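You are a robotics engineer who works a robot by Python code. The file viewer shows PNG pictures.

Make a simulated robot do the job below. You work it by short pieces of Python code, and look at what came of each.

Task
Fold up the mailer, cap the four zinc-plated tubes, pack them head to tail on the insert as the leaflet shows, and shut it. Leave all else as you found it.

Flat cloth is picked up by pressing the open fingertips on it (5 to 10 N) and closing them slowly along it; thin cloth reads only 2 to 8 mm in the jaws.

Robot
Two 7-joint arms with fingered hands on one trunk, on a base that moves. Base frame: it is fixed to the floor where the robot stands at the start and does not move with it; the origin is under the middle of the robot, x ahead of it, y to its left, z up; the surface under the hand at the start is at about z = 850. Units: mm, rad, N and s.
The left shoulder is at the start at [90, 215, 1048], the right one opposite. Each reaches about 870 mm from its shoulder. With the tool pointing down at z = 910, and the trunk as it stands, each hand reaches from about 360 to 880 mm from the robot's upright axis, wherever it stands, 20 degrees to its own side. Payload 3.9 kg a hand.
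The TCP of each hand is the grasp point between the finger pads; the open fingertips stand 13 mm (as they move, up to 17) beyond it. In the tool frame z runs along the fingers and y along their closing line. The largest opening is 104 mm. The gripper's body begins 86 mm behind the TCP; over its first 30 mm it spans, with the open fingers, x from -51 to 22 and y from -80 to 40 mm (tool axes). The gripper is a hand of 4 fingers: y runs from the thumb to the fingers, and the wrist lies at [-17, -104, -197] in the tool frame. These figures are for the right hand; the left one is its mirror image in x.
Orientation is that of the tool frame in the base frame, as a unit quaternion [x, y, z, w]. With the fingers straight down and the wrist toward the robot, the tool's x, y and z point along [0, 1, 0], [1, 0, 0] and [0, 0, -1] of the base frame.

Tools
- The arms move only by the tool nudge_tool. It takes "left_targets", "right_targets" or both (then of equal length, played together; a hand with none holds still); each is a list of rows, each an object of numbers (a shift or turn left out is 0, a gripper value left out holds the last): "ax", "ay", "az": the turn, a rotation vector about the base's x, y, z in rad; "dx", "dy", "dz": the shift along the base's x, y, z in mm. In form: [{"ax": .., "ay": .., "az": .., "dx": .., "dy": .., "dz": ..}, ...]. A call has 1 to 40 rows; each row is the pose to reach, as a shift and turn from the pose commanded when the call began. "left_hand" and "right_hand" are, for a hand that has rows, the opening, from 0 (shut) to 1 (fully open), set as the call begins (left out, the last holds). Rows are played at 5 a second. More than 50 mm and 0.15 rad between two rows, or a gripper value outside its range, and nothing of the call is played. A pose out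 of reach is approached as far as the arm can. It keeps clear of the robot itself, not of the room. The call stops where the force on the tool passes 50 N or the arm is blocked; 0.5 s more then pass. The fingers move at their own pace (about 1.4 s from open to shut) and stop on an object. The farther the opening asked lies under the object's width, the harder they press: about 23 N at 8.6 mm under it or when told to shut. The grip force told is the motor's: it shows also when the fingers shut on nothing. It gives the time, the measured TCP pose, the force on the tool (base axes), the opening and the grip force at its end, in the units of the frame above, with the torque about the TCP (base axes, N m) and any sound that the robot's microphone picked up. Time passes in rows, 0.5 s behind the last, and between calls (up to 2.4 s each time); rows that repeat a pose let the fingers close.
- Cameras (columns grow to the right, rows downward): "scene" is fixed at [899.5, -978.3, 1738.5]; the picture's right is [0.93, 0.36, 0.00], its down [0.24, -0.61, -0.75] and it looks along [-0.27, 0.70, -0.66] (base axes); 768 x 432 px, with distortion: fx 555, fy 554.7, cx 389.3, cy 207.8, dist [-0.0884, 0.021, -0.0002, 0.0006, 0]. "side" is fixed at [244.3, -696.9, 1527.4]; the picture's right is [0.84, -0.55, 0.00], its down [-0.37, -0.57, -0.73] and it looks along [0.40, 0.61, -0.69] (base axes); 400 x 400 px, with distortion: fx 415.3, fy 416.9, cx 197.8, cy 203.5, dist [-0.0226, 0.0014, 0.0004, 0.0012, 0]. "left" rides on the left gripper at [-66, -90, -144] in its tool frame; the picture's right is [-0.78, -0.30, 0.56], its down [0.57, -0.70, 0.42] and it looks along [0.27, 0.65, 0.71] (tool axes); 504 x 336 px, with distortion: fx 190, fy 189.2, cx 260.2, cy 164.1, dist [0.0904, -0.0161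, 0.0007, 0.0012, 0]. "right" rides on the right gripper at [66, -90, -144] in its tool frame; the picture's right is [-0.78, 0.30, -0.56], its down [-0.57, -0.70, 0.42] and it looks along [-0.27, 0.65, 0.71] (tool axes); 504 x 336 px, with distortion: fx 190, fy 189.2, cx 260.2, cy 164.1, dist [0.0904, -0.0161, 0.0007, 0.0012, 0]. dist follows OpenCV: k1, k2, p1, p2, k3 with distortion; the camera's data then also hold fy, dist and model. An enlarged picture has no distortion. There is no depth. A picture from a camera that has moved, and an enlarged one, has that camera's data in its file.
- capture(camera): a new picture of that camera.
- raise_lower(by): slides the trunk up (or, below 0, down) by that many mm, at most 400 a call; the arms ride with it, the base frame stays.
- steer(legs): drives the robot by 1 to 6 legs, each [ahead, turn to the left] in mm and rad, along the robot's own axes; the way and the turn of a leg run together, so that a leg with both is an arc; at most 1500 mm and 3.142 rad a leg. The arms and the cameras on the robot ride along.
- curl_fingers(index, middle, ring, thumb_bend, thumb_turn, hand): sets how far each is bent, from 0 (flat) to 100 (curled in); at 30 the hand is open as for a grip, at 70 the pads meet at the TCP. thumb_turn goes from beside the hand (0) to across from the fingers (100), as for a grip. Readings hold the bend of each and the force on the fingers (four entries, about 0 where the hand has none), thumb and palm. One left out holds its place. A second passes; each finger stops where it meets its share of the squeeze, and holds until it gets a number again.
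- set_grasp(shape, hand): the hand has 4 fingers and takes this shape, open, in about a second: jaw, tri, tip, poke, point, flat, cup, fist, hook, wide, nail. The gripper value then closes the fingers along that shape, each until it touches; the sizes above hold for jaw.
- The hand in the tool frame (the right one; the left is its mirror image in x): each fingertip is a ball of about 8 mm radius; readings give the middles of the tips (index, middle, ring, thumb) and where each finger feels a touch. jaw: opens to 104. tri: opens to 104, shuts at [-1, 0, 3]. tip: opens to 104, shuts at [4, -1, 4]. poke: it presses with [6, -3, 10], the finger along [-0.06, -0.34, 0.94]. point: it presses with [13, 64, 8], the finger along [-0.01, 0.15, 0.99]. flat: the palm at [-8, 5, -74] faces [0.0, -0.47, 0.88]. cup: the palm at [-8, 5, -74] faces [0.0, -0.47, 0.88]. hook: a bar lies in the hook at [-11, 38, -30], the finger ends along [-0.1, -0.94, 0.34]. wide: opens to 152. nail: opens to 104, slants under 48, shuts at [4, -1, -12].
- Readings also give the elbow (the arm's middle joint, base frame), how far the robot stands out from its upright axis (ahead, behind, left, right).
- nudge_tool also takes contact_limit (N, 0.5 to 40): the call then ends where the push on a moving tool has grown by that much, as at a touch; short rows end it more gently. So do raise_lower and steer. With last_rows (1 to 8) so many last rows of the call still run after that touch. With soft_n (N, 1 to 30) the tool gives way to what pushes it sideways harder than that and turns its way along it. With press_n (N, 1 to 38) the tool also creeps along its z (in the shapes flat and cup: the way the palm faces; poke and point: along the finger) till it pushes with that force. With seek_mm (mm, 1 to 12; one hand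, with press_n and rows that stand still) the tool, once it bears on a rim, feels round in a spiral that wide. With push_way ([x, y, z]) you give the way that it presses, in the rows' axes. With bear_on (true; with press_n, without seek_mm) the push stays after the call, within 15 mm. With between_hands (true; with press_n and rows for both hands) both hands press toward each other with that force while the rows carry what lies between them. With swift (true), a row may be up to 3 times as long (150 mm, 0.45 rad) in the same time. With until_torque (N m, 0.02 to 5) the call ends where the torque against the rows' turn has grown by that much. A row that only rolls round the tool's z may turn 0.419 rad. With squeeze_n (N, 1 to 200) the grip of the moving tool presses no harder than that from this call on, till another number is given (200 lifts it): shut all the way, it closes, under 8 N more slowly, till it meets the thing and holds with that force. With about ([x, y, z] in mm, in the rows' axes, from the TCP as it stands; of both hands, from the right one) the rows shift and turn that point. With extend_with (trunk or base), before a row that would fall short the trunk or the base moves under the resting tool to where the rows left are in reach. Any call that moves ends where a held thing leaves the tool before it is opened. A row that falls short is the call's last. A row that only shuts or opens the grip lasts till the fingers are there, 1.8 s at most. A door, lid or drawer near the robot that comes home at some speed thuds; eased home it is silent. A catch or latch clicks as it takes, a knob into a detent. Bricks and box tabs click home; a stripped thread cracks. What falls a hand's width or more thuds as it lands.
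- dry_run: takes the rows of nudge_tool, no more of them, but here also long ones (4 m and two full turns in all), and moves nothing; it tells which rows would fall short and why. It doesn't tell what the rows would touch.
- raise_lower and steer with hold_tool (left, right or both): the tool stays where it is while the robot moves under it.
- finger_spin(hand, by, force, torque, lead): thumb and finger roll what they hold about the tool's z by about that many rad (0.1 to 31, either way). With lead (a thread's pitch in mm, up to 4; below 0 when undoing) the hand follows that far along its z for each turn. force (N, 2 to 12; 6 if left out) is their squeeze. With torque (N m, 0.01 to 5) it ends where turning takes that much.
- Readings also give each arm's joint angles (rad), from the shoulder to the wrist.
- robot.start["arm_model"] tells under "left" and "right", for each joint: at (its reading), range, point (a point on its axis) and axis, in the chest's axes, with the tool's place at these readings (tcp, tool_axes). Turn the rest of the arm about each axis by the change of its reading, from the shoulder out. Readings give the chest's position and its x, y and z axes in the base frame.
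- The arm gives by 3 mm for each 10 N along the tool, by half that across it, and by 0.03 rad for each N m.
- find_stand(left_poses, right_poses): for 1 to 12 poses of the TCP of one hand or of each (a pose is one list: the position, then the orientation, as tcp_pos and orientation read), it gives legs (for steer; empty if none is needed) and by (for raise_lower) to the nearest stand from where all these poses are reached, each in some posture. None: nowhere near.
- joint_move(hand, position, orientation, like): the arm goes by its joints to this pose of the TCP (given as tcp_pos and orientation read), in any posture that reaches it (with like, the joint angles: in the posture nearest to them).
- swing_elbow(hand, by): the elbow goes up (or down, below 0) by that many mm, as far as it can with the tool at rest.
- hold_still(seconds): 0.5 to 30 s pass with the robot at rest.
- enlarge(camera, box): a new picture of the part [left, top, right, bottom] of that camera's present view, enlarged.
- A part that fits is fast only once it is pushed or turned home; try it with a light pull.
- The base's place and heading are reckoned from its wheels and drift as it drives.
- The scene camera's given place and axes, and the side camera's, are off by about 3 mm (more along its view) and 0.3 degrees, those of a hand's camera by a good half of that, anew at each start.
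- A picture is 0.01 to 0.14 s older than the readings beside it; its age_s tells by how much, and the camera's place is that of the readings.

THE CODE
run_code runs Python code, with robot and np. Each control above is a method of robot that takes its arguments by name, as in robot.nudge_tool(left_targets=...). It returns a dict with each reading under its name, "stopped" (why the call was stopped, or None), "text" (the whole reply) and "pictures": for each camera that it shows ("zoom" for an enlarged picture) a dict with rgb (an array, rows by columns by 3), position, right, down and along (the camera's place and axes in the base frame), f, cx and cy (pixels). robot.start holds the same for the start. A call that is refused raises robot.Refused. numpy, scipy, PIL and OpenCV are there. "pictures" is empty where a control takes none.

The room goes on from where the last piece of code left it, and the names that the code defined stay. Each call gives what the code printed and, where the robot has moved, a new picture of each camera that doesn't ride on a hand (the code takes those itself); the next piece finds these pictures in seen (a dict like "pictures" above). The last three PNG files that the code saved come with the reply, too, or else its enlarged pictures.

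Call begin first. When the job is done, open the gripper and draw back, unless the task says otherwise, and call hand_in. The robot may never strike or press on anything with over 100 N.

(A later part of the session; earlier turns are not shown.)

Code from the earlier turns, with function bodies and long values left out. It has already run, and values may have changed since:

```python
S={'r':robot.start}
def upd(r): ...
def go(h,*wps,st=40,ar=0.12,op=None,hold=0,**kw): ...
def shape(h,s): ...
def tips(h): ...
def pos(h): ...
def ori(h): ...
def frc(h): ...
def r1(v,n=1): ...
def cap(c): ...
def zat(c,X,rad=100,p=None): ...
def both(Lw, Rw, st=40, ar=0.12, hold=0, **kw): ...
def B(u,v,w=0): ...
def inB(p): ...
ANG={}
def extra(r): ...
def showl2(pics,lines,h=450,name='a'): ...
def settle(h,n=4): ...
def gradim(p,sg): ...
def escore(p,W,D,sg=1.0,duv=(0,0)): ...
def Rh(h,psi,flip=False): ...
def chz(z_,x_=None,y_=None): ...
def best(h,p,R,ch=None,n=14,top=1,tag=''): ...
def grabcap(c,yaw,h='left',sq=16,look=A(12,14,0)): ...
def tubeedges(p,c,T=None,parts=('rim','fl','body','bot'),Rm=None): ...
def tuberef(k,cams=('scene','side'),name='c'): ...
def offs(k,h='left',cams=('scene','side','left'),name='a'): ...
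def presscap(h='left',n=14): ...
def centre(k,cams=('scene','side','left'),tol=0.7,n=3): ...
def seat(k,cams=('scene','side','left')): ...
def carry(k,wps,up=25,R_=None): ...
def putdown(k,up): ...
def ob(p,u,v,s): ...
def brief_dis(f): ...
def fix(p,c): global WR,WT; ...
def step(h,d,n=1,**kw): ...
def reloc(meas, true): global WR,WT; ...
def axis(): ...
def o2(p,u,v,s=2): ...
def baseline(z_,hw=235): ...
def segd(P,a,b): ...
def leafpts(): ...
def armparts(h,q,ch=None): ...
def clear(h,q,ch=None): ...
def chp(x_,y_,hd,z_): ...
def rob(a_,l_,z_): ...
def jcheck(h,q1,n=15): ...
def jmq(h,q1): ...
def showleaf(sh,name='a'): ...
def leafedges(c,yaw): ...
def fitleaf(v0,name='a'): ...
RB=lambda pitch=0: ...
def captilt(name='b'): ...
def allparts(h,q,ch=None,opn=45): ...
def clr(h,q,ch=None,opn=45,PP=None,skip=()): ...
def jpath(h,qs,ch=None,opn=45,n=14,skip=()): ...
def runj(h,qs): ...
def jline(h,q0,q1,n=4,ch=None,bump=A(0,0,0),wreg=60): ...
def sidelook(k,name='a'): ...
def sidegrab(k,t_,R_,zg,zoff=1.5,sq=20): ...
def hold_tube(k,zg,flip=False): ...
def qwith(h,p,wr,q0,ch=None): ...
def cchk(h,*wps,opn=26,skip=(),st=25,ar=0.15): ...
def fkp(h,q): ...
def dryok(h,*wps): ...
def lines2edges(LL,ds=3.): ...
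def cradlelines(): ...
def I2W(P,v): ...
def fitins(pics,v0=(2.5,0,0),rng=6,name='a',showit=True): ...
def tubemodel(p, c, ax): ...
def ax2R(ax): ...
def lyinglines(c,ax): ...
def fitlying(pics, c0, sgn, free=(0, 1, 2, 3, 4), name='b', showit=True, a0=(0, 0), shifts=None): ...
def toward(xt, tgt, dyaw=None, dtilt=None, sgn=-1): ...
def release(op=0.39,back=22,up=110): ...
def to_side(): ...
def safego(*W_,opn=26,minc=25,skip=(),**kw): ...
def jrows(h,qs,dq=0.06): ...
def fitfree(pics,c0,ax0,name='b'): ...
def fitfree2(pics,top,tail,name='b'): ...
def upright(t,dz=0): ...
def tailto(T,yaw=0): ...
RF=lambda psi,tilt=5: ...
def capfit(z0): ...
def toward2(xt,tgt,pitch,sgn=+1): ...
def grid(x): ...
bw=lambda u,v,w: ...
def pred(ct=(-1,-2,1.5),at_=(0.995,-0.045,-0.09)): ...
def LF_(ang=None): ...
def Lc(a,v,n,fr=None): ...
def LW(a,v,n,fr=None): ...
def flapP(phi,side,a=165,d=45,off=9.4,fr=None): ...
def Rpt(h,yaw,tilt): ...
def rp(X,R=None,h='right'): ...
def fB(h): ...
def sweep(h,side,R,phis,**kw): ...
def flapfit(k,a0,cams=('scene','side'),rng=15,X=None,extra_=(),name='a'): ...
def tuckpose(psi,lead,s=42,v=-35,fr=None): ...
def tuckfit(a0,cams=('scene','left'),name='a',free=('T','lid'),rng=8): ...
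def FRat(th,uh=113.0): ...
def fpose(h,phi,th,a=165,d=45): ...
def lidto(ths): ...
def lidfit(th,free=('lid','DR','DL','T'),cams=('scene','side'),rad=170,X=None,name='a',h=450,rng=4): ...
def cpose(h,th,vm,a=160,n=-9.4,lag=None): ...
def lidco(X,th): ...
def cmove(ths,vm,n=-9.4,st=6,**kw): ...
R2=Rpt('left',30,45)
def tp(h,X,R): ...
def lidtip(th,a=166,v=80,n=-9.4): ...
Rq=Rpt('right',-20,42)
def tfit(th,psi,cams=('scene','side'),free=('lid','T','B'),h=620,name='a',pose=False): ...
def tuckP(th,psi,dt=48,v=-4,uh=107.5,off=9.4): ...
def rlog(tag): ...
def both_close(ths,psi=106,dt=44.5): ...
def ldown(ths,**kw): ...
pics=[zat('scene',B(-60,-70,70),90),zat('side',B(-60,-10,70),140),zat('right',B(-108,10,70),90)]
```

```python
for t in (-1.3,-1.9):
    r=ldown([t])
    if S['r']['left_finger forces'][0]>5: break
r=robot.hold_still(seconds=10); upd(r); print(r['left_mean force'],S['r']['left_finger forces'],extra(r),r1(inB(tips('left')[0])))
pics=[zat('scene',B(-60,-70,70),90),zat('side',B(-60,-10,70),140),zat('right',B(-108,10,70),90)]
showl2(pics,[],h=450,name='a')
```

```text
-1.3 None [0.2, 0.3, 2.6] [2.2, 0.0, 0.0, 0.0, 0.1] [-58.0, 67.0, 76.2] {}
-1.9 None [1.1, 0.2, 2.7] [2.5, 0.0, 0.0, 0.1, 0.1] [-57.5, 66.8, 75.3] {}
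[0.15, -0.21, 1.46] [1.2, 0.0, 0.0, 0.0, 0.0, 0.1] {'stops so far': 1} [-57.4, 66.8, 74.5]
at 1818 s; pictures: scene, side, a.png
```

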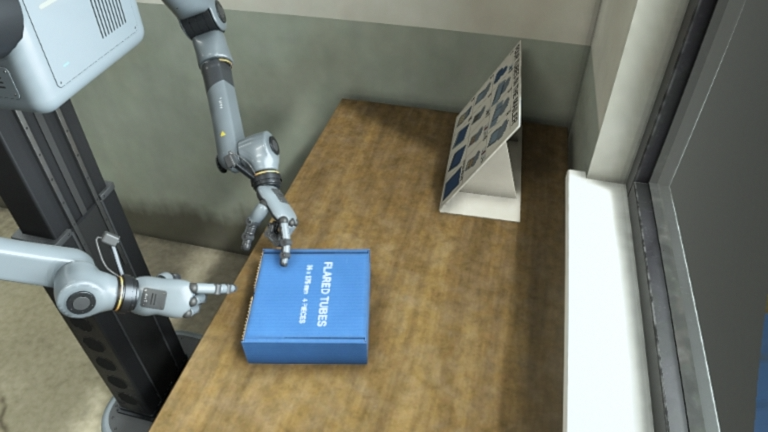

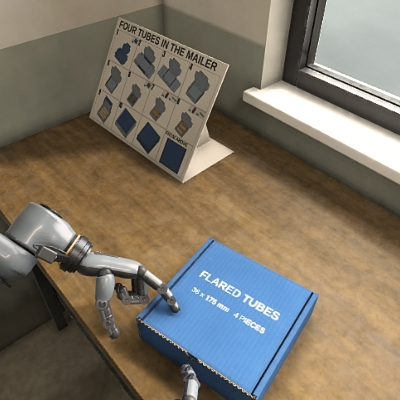

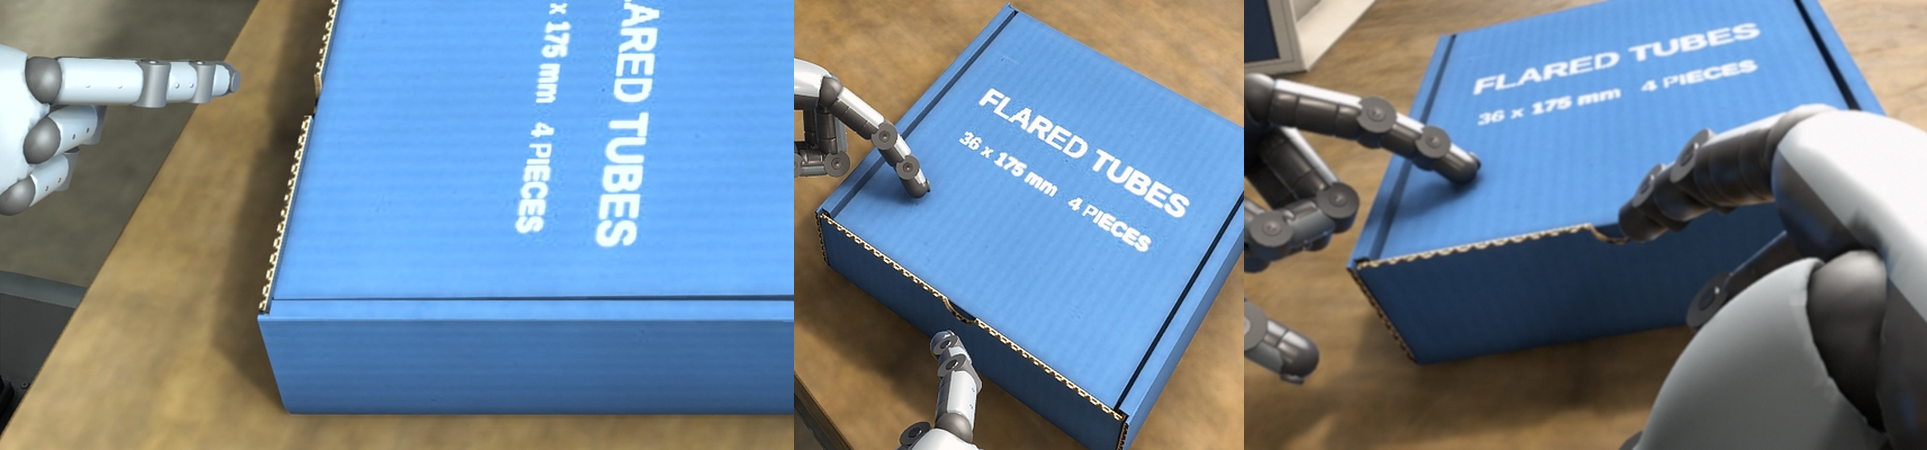

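```python
for i in range(4):
    step('left',[0,0,2],2); print(S['r']['left_finger forces'][0],r1(inB(tips('left')[0])))
step('left',[0,0,30],6)
def lidth(name='a'):
    pics=[zat('scene',B(-30,-30,60),130),zat('side',B(-10,0,60),165),zat('right',B(-108,10,70),90)]
    showl2(pics,[],h=450,name=name); return pics
p_a=lidth('a')
r=robot.hold_still(seconds=20); upd(r); print(extra(r))
p_b=lidth('b')
```

```text
0.1 [-59.4, 69.3, 75.5]
0.1 [-61.3, 68.6, 77.3]
0.1 [-60.5, 69.4, 78.6]
0.0 [-60.0, 68.8, 80.6]
{'stops so far': 1}
at 1843 s; pictures: scene, side, a.png, b.png
```

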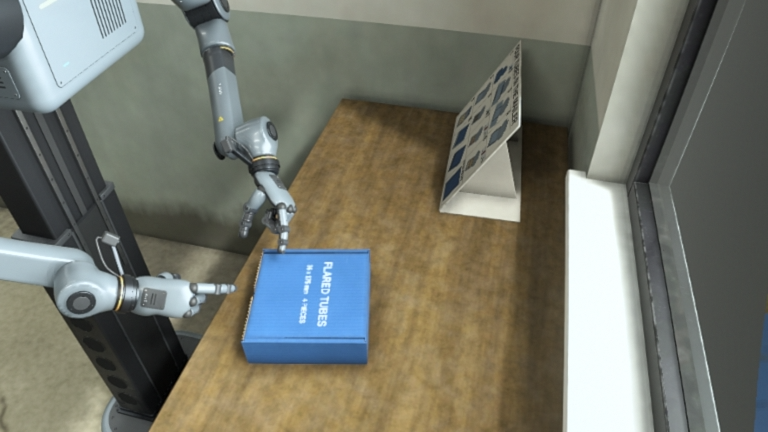

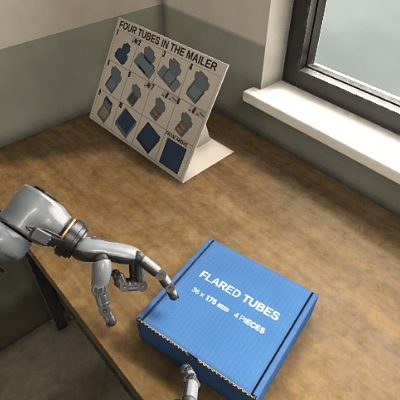

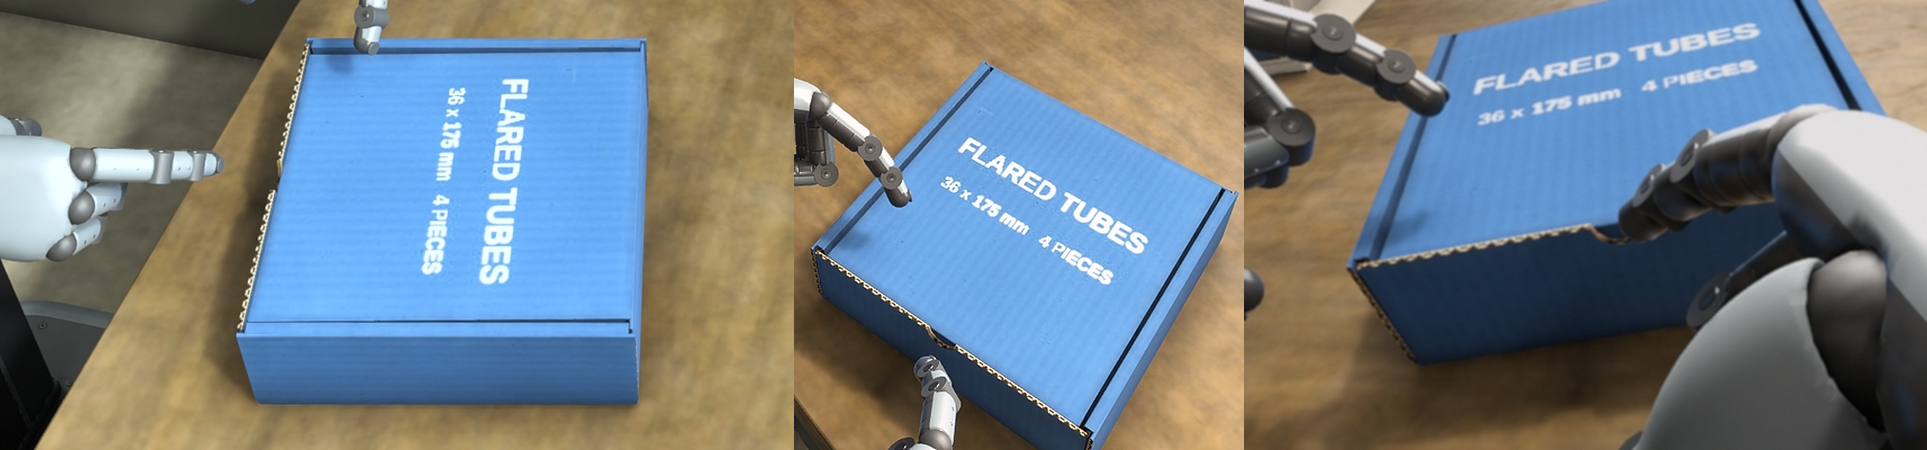

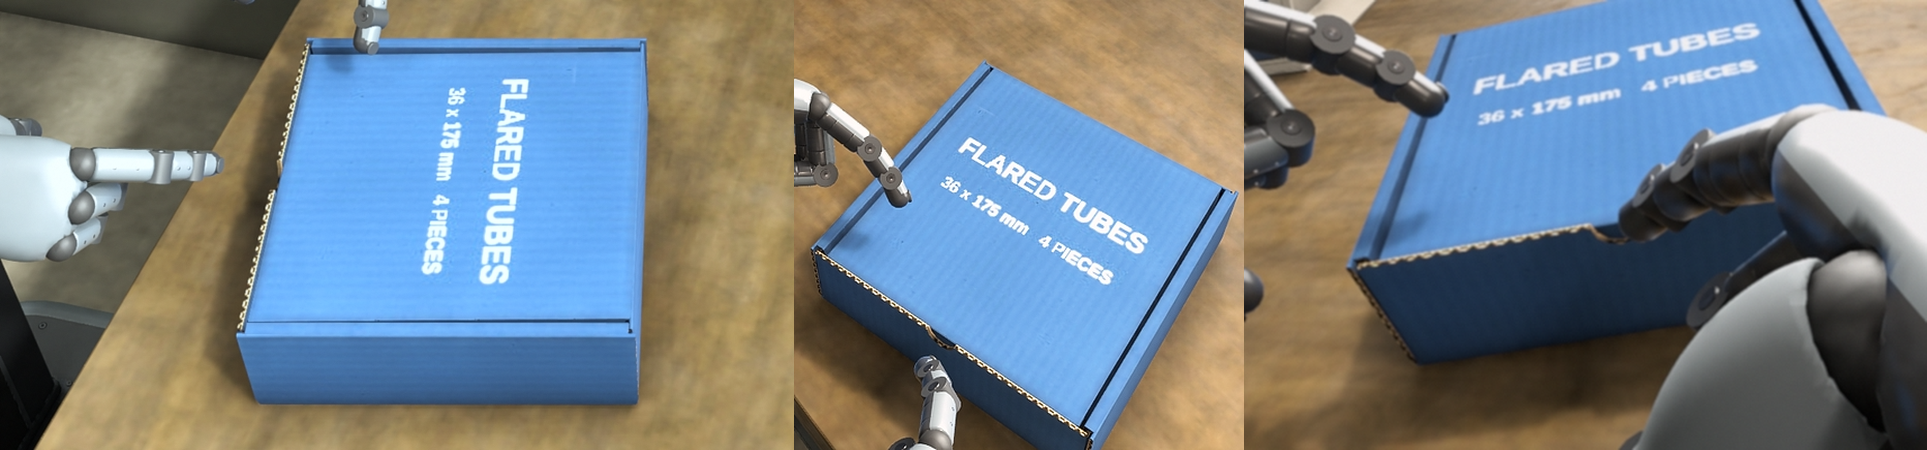

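```python
Pl=(pos('left')+bw(0,70,130),ori('left')); Pr=(pos('right')+bw(0,-120,110),ori('right'))
ANG['lid']=180-ANG['B']+1.2; ANG['T']=90
cchk('left',Pl,opn=104); cchk('right',Pr,opn=104)
if dryok('left',Pl) and dryok('right',Pr):
    r=both([Pl],[Pr],st=20,quiet=True); print(r['stopped'])
    shape('left','jaw'); shape('right','jaw')
    r=robot.hold_still(seconds=15); upd(r); print(extra(r),S['r']['left_opening'],S['r']['right_opening'],r1(pos('left')),r1(pos('right')))
print(fitleaf([0,0,0]))
showl2([zat('scene',B(0,0,50),150),zat('side',B(0,0,50),170)],[],h=600,name='b')
showl2([cap('left'),cap('right')],[],h=600,name='c')
```

```text
cchk ok (20, 'f2-lid') jm 0.27 q [-0.1, 1.3, -1.0, 2.2, -0.0, -0.1, 1.6]
cchk ok (-4, 'f2-F') jm 0.35 q [-0.8, 1.1, -0.4, 2.1, 0.1, 0.1, 1.5]
every row is in reach
every row is in reach
None
jaw [[-12.3, 59.2, 1.3], [11.2, 51.1, 3.9], [33.1, 54.3, 1.7], [0.0, -59.8, 1.1]] [31.0, 37.0, 34.0, 34.0, 98.0]
jaw [[11.7, 59.0, 3.3], [-10.9, 55.8, 3.8], [-34.1, 52.5, 2.0], [0.4, -60.0, 1.2]] [32.0, 33.0, 35.0, 36.0, 98.0]
{'stops so far': 1} 100.5 93.8 [302.9, -316.4, 1080.0] [285.9, -629.5, 1046.7]
leaflet off [-0.0, -0.0, 0.0]
[-0. -0.  0.]
at 1865 s; pictures: scene, side, a.png, b.png, c.png
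```

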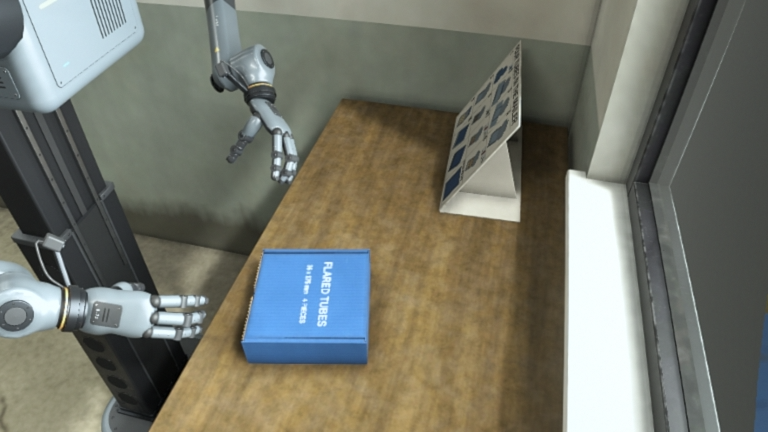

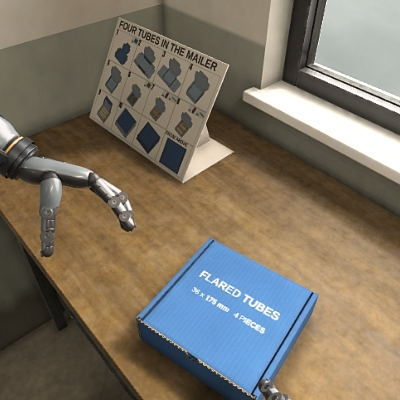

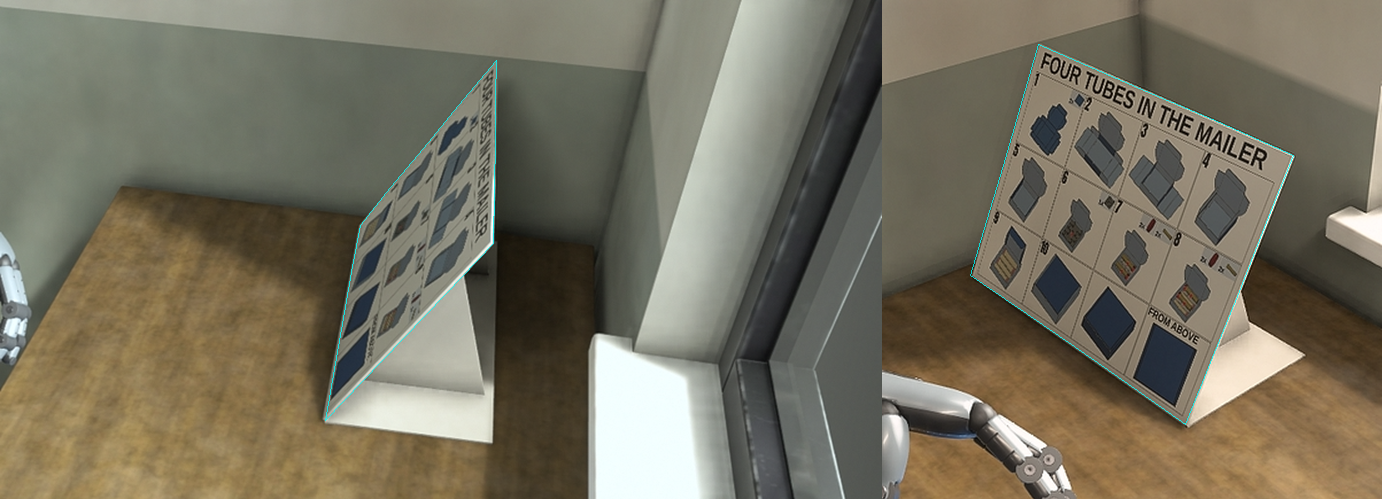

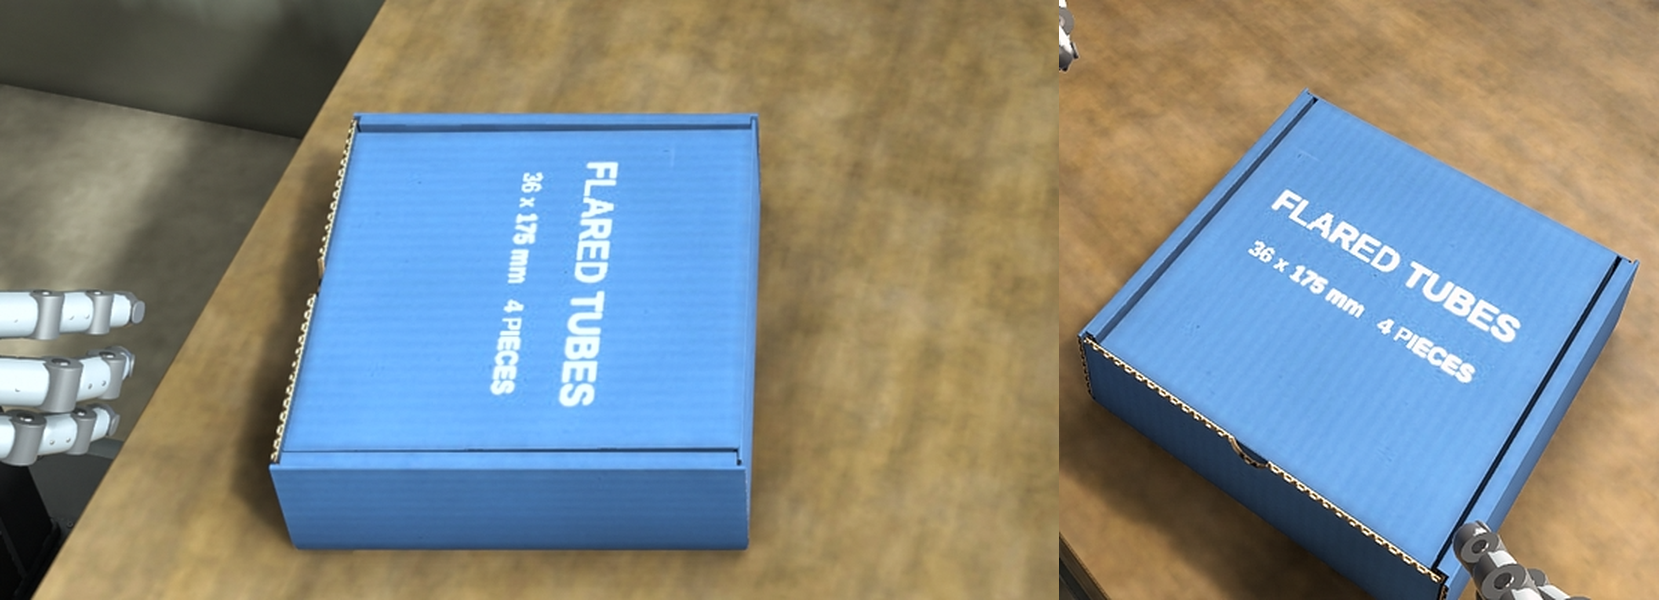

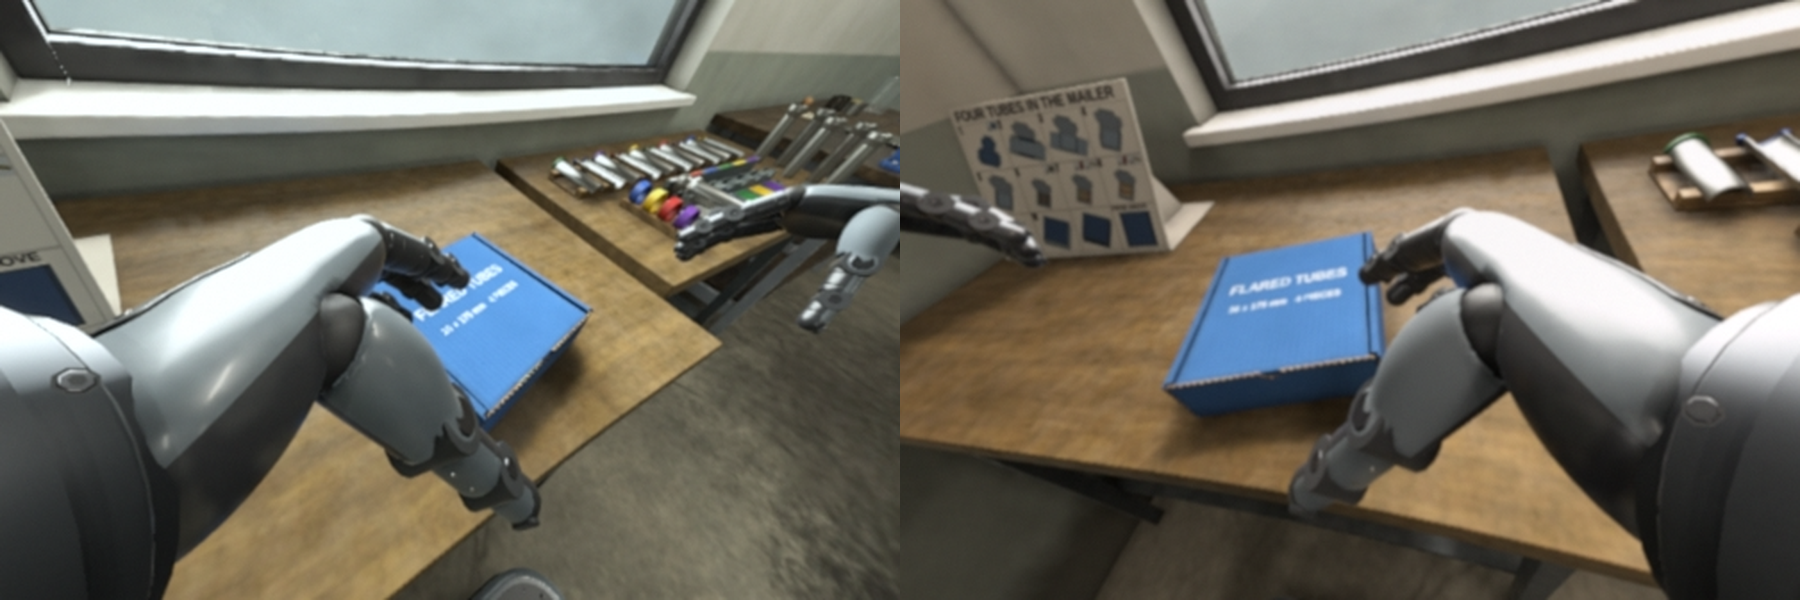

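Request:
hand_in()

```text
Handed in.
```

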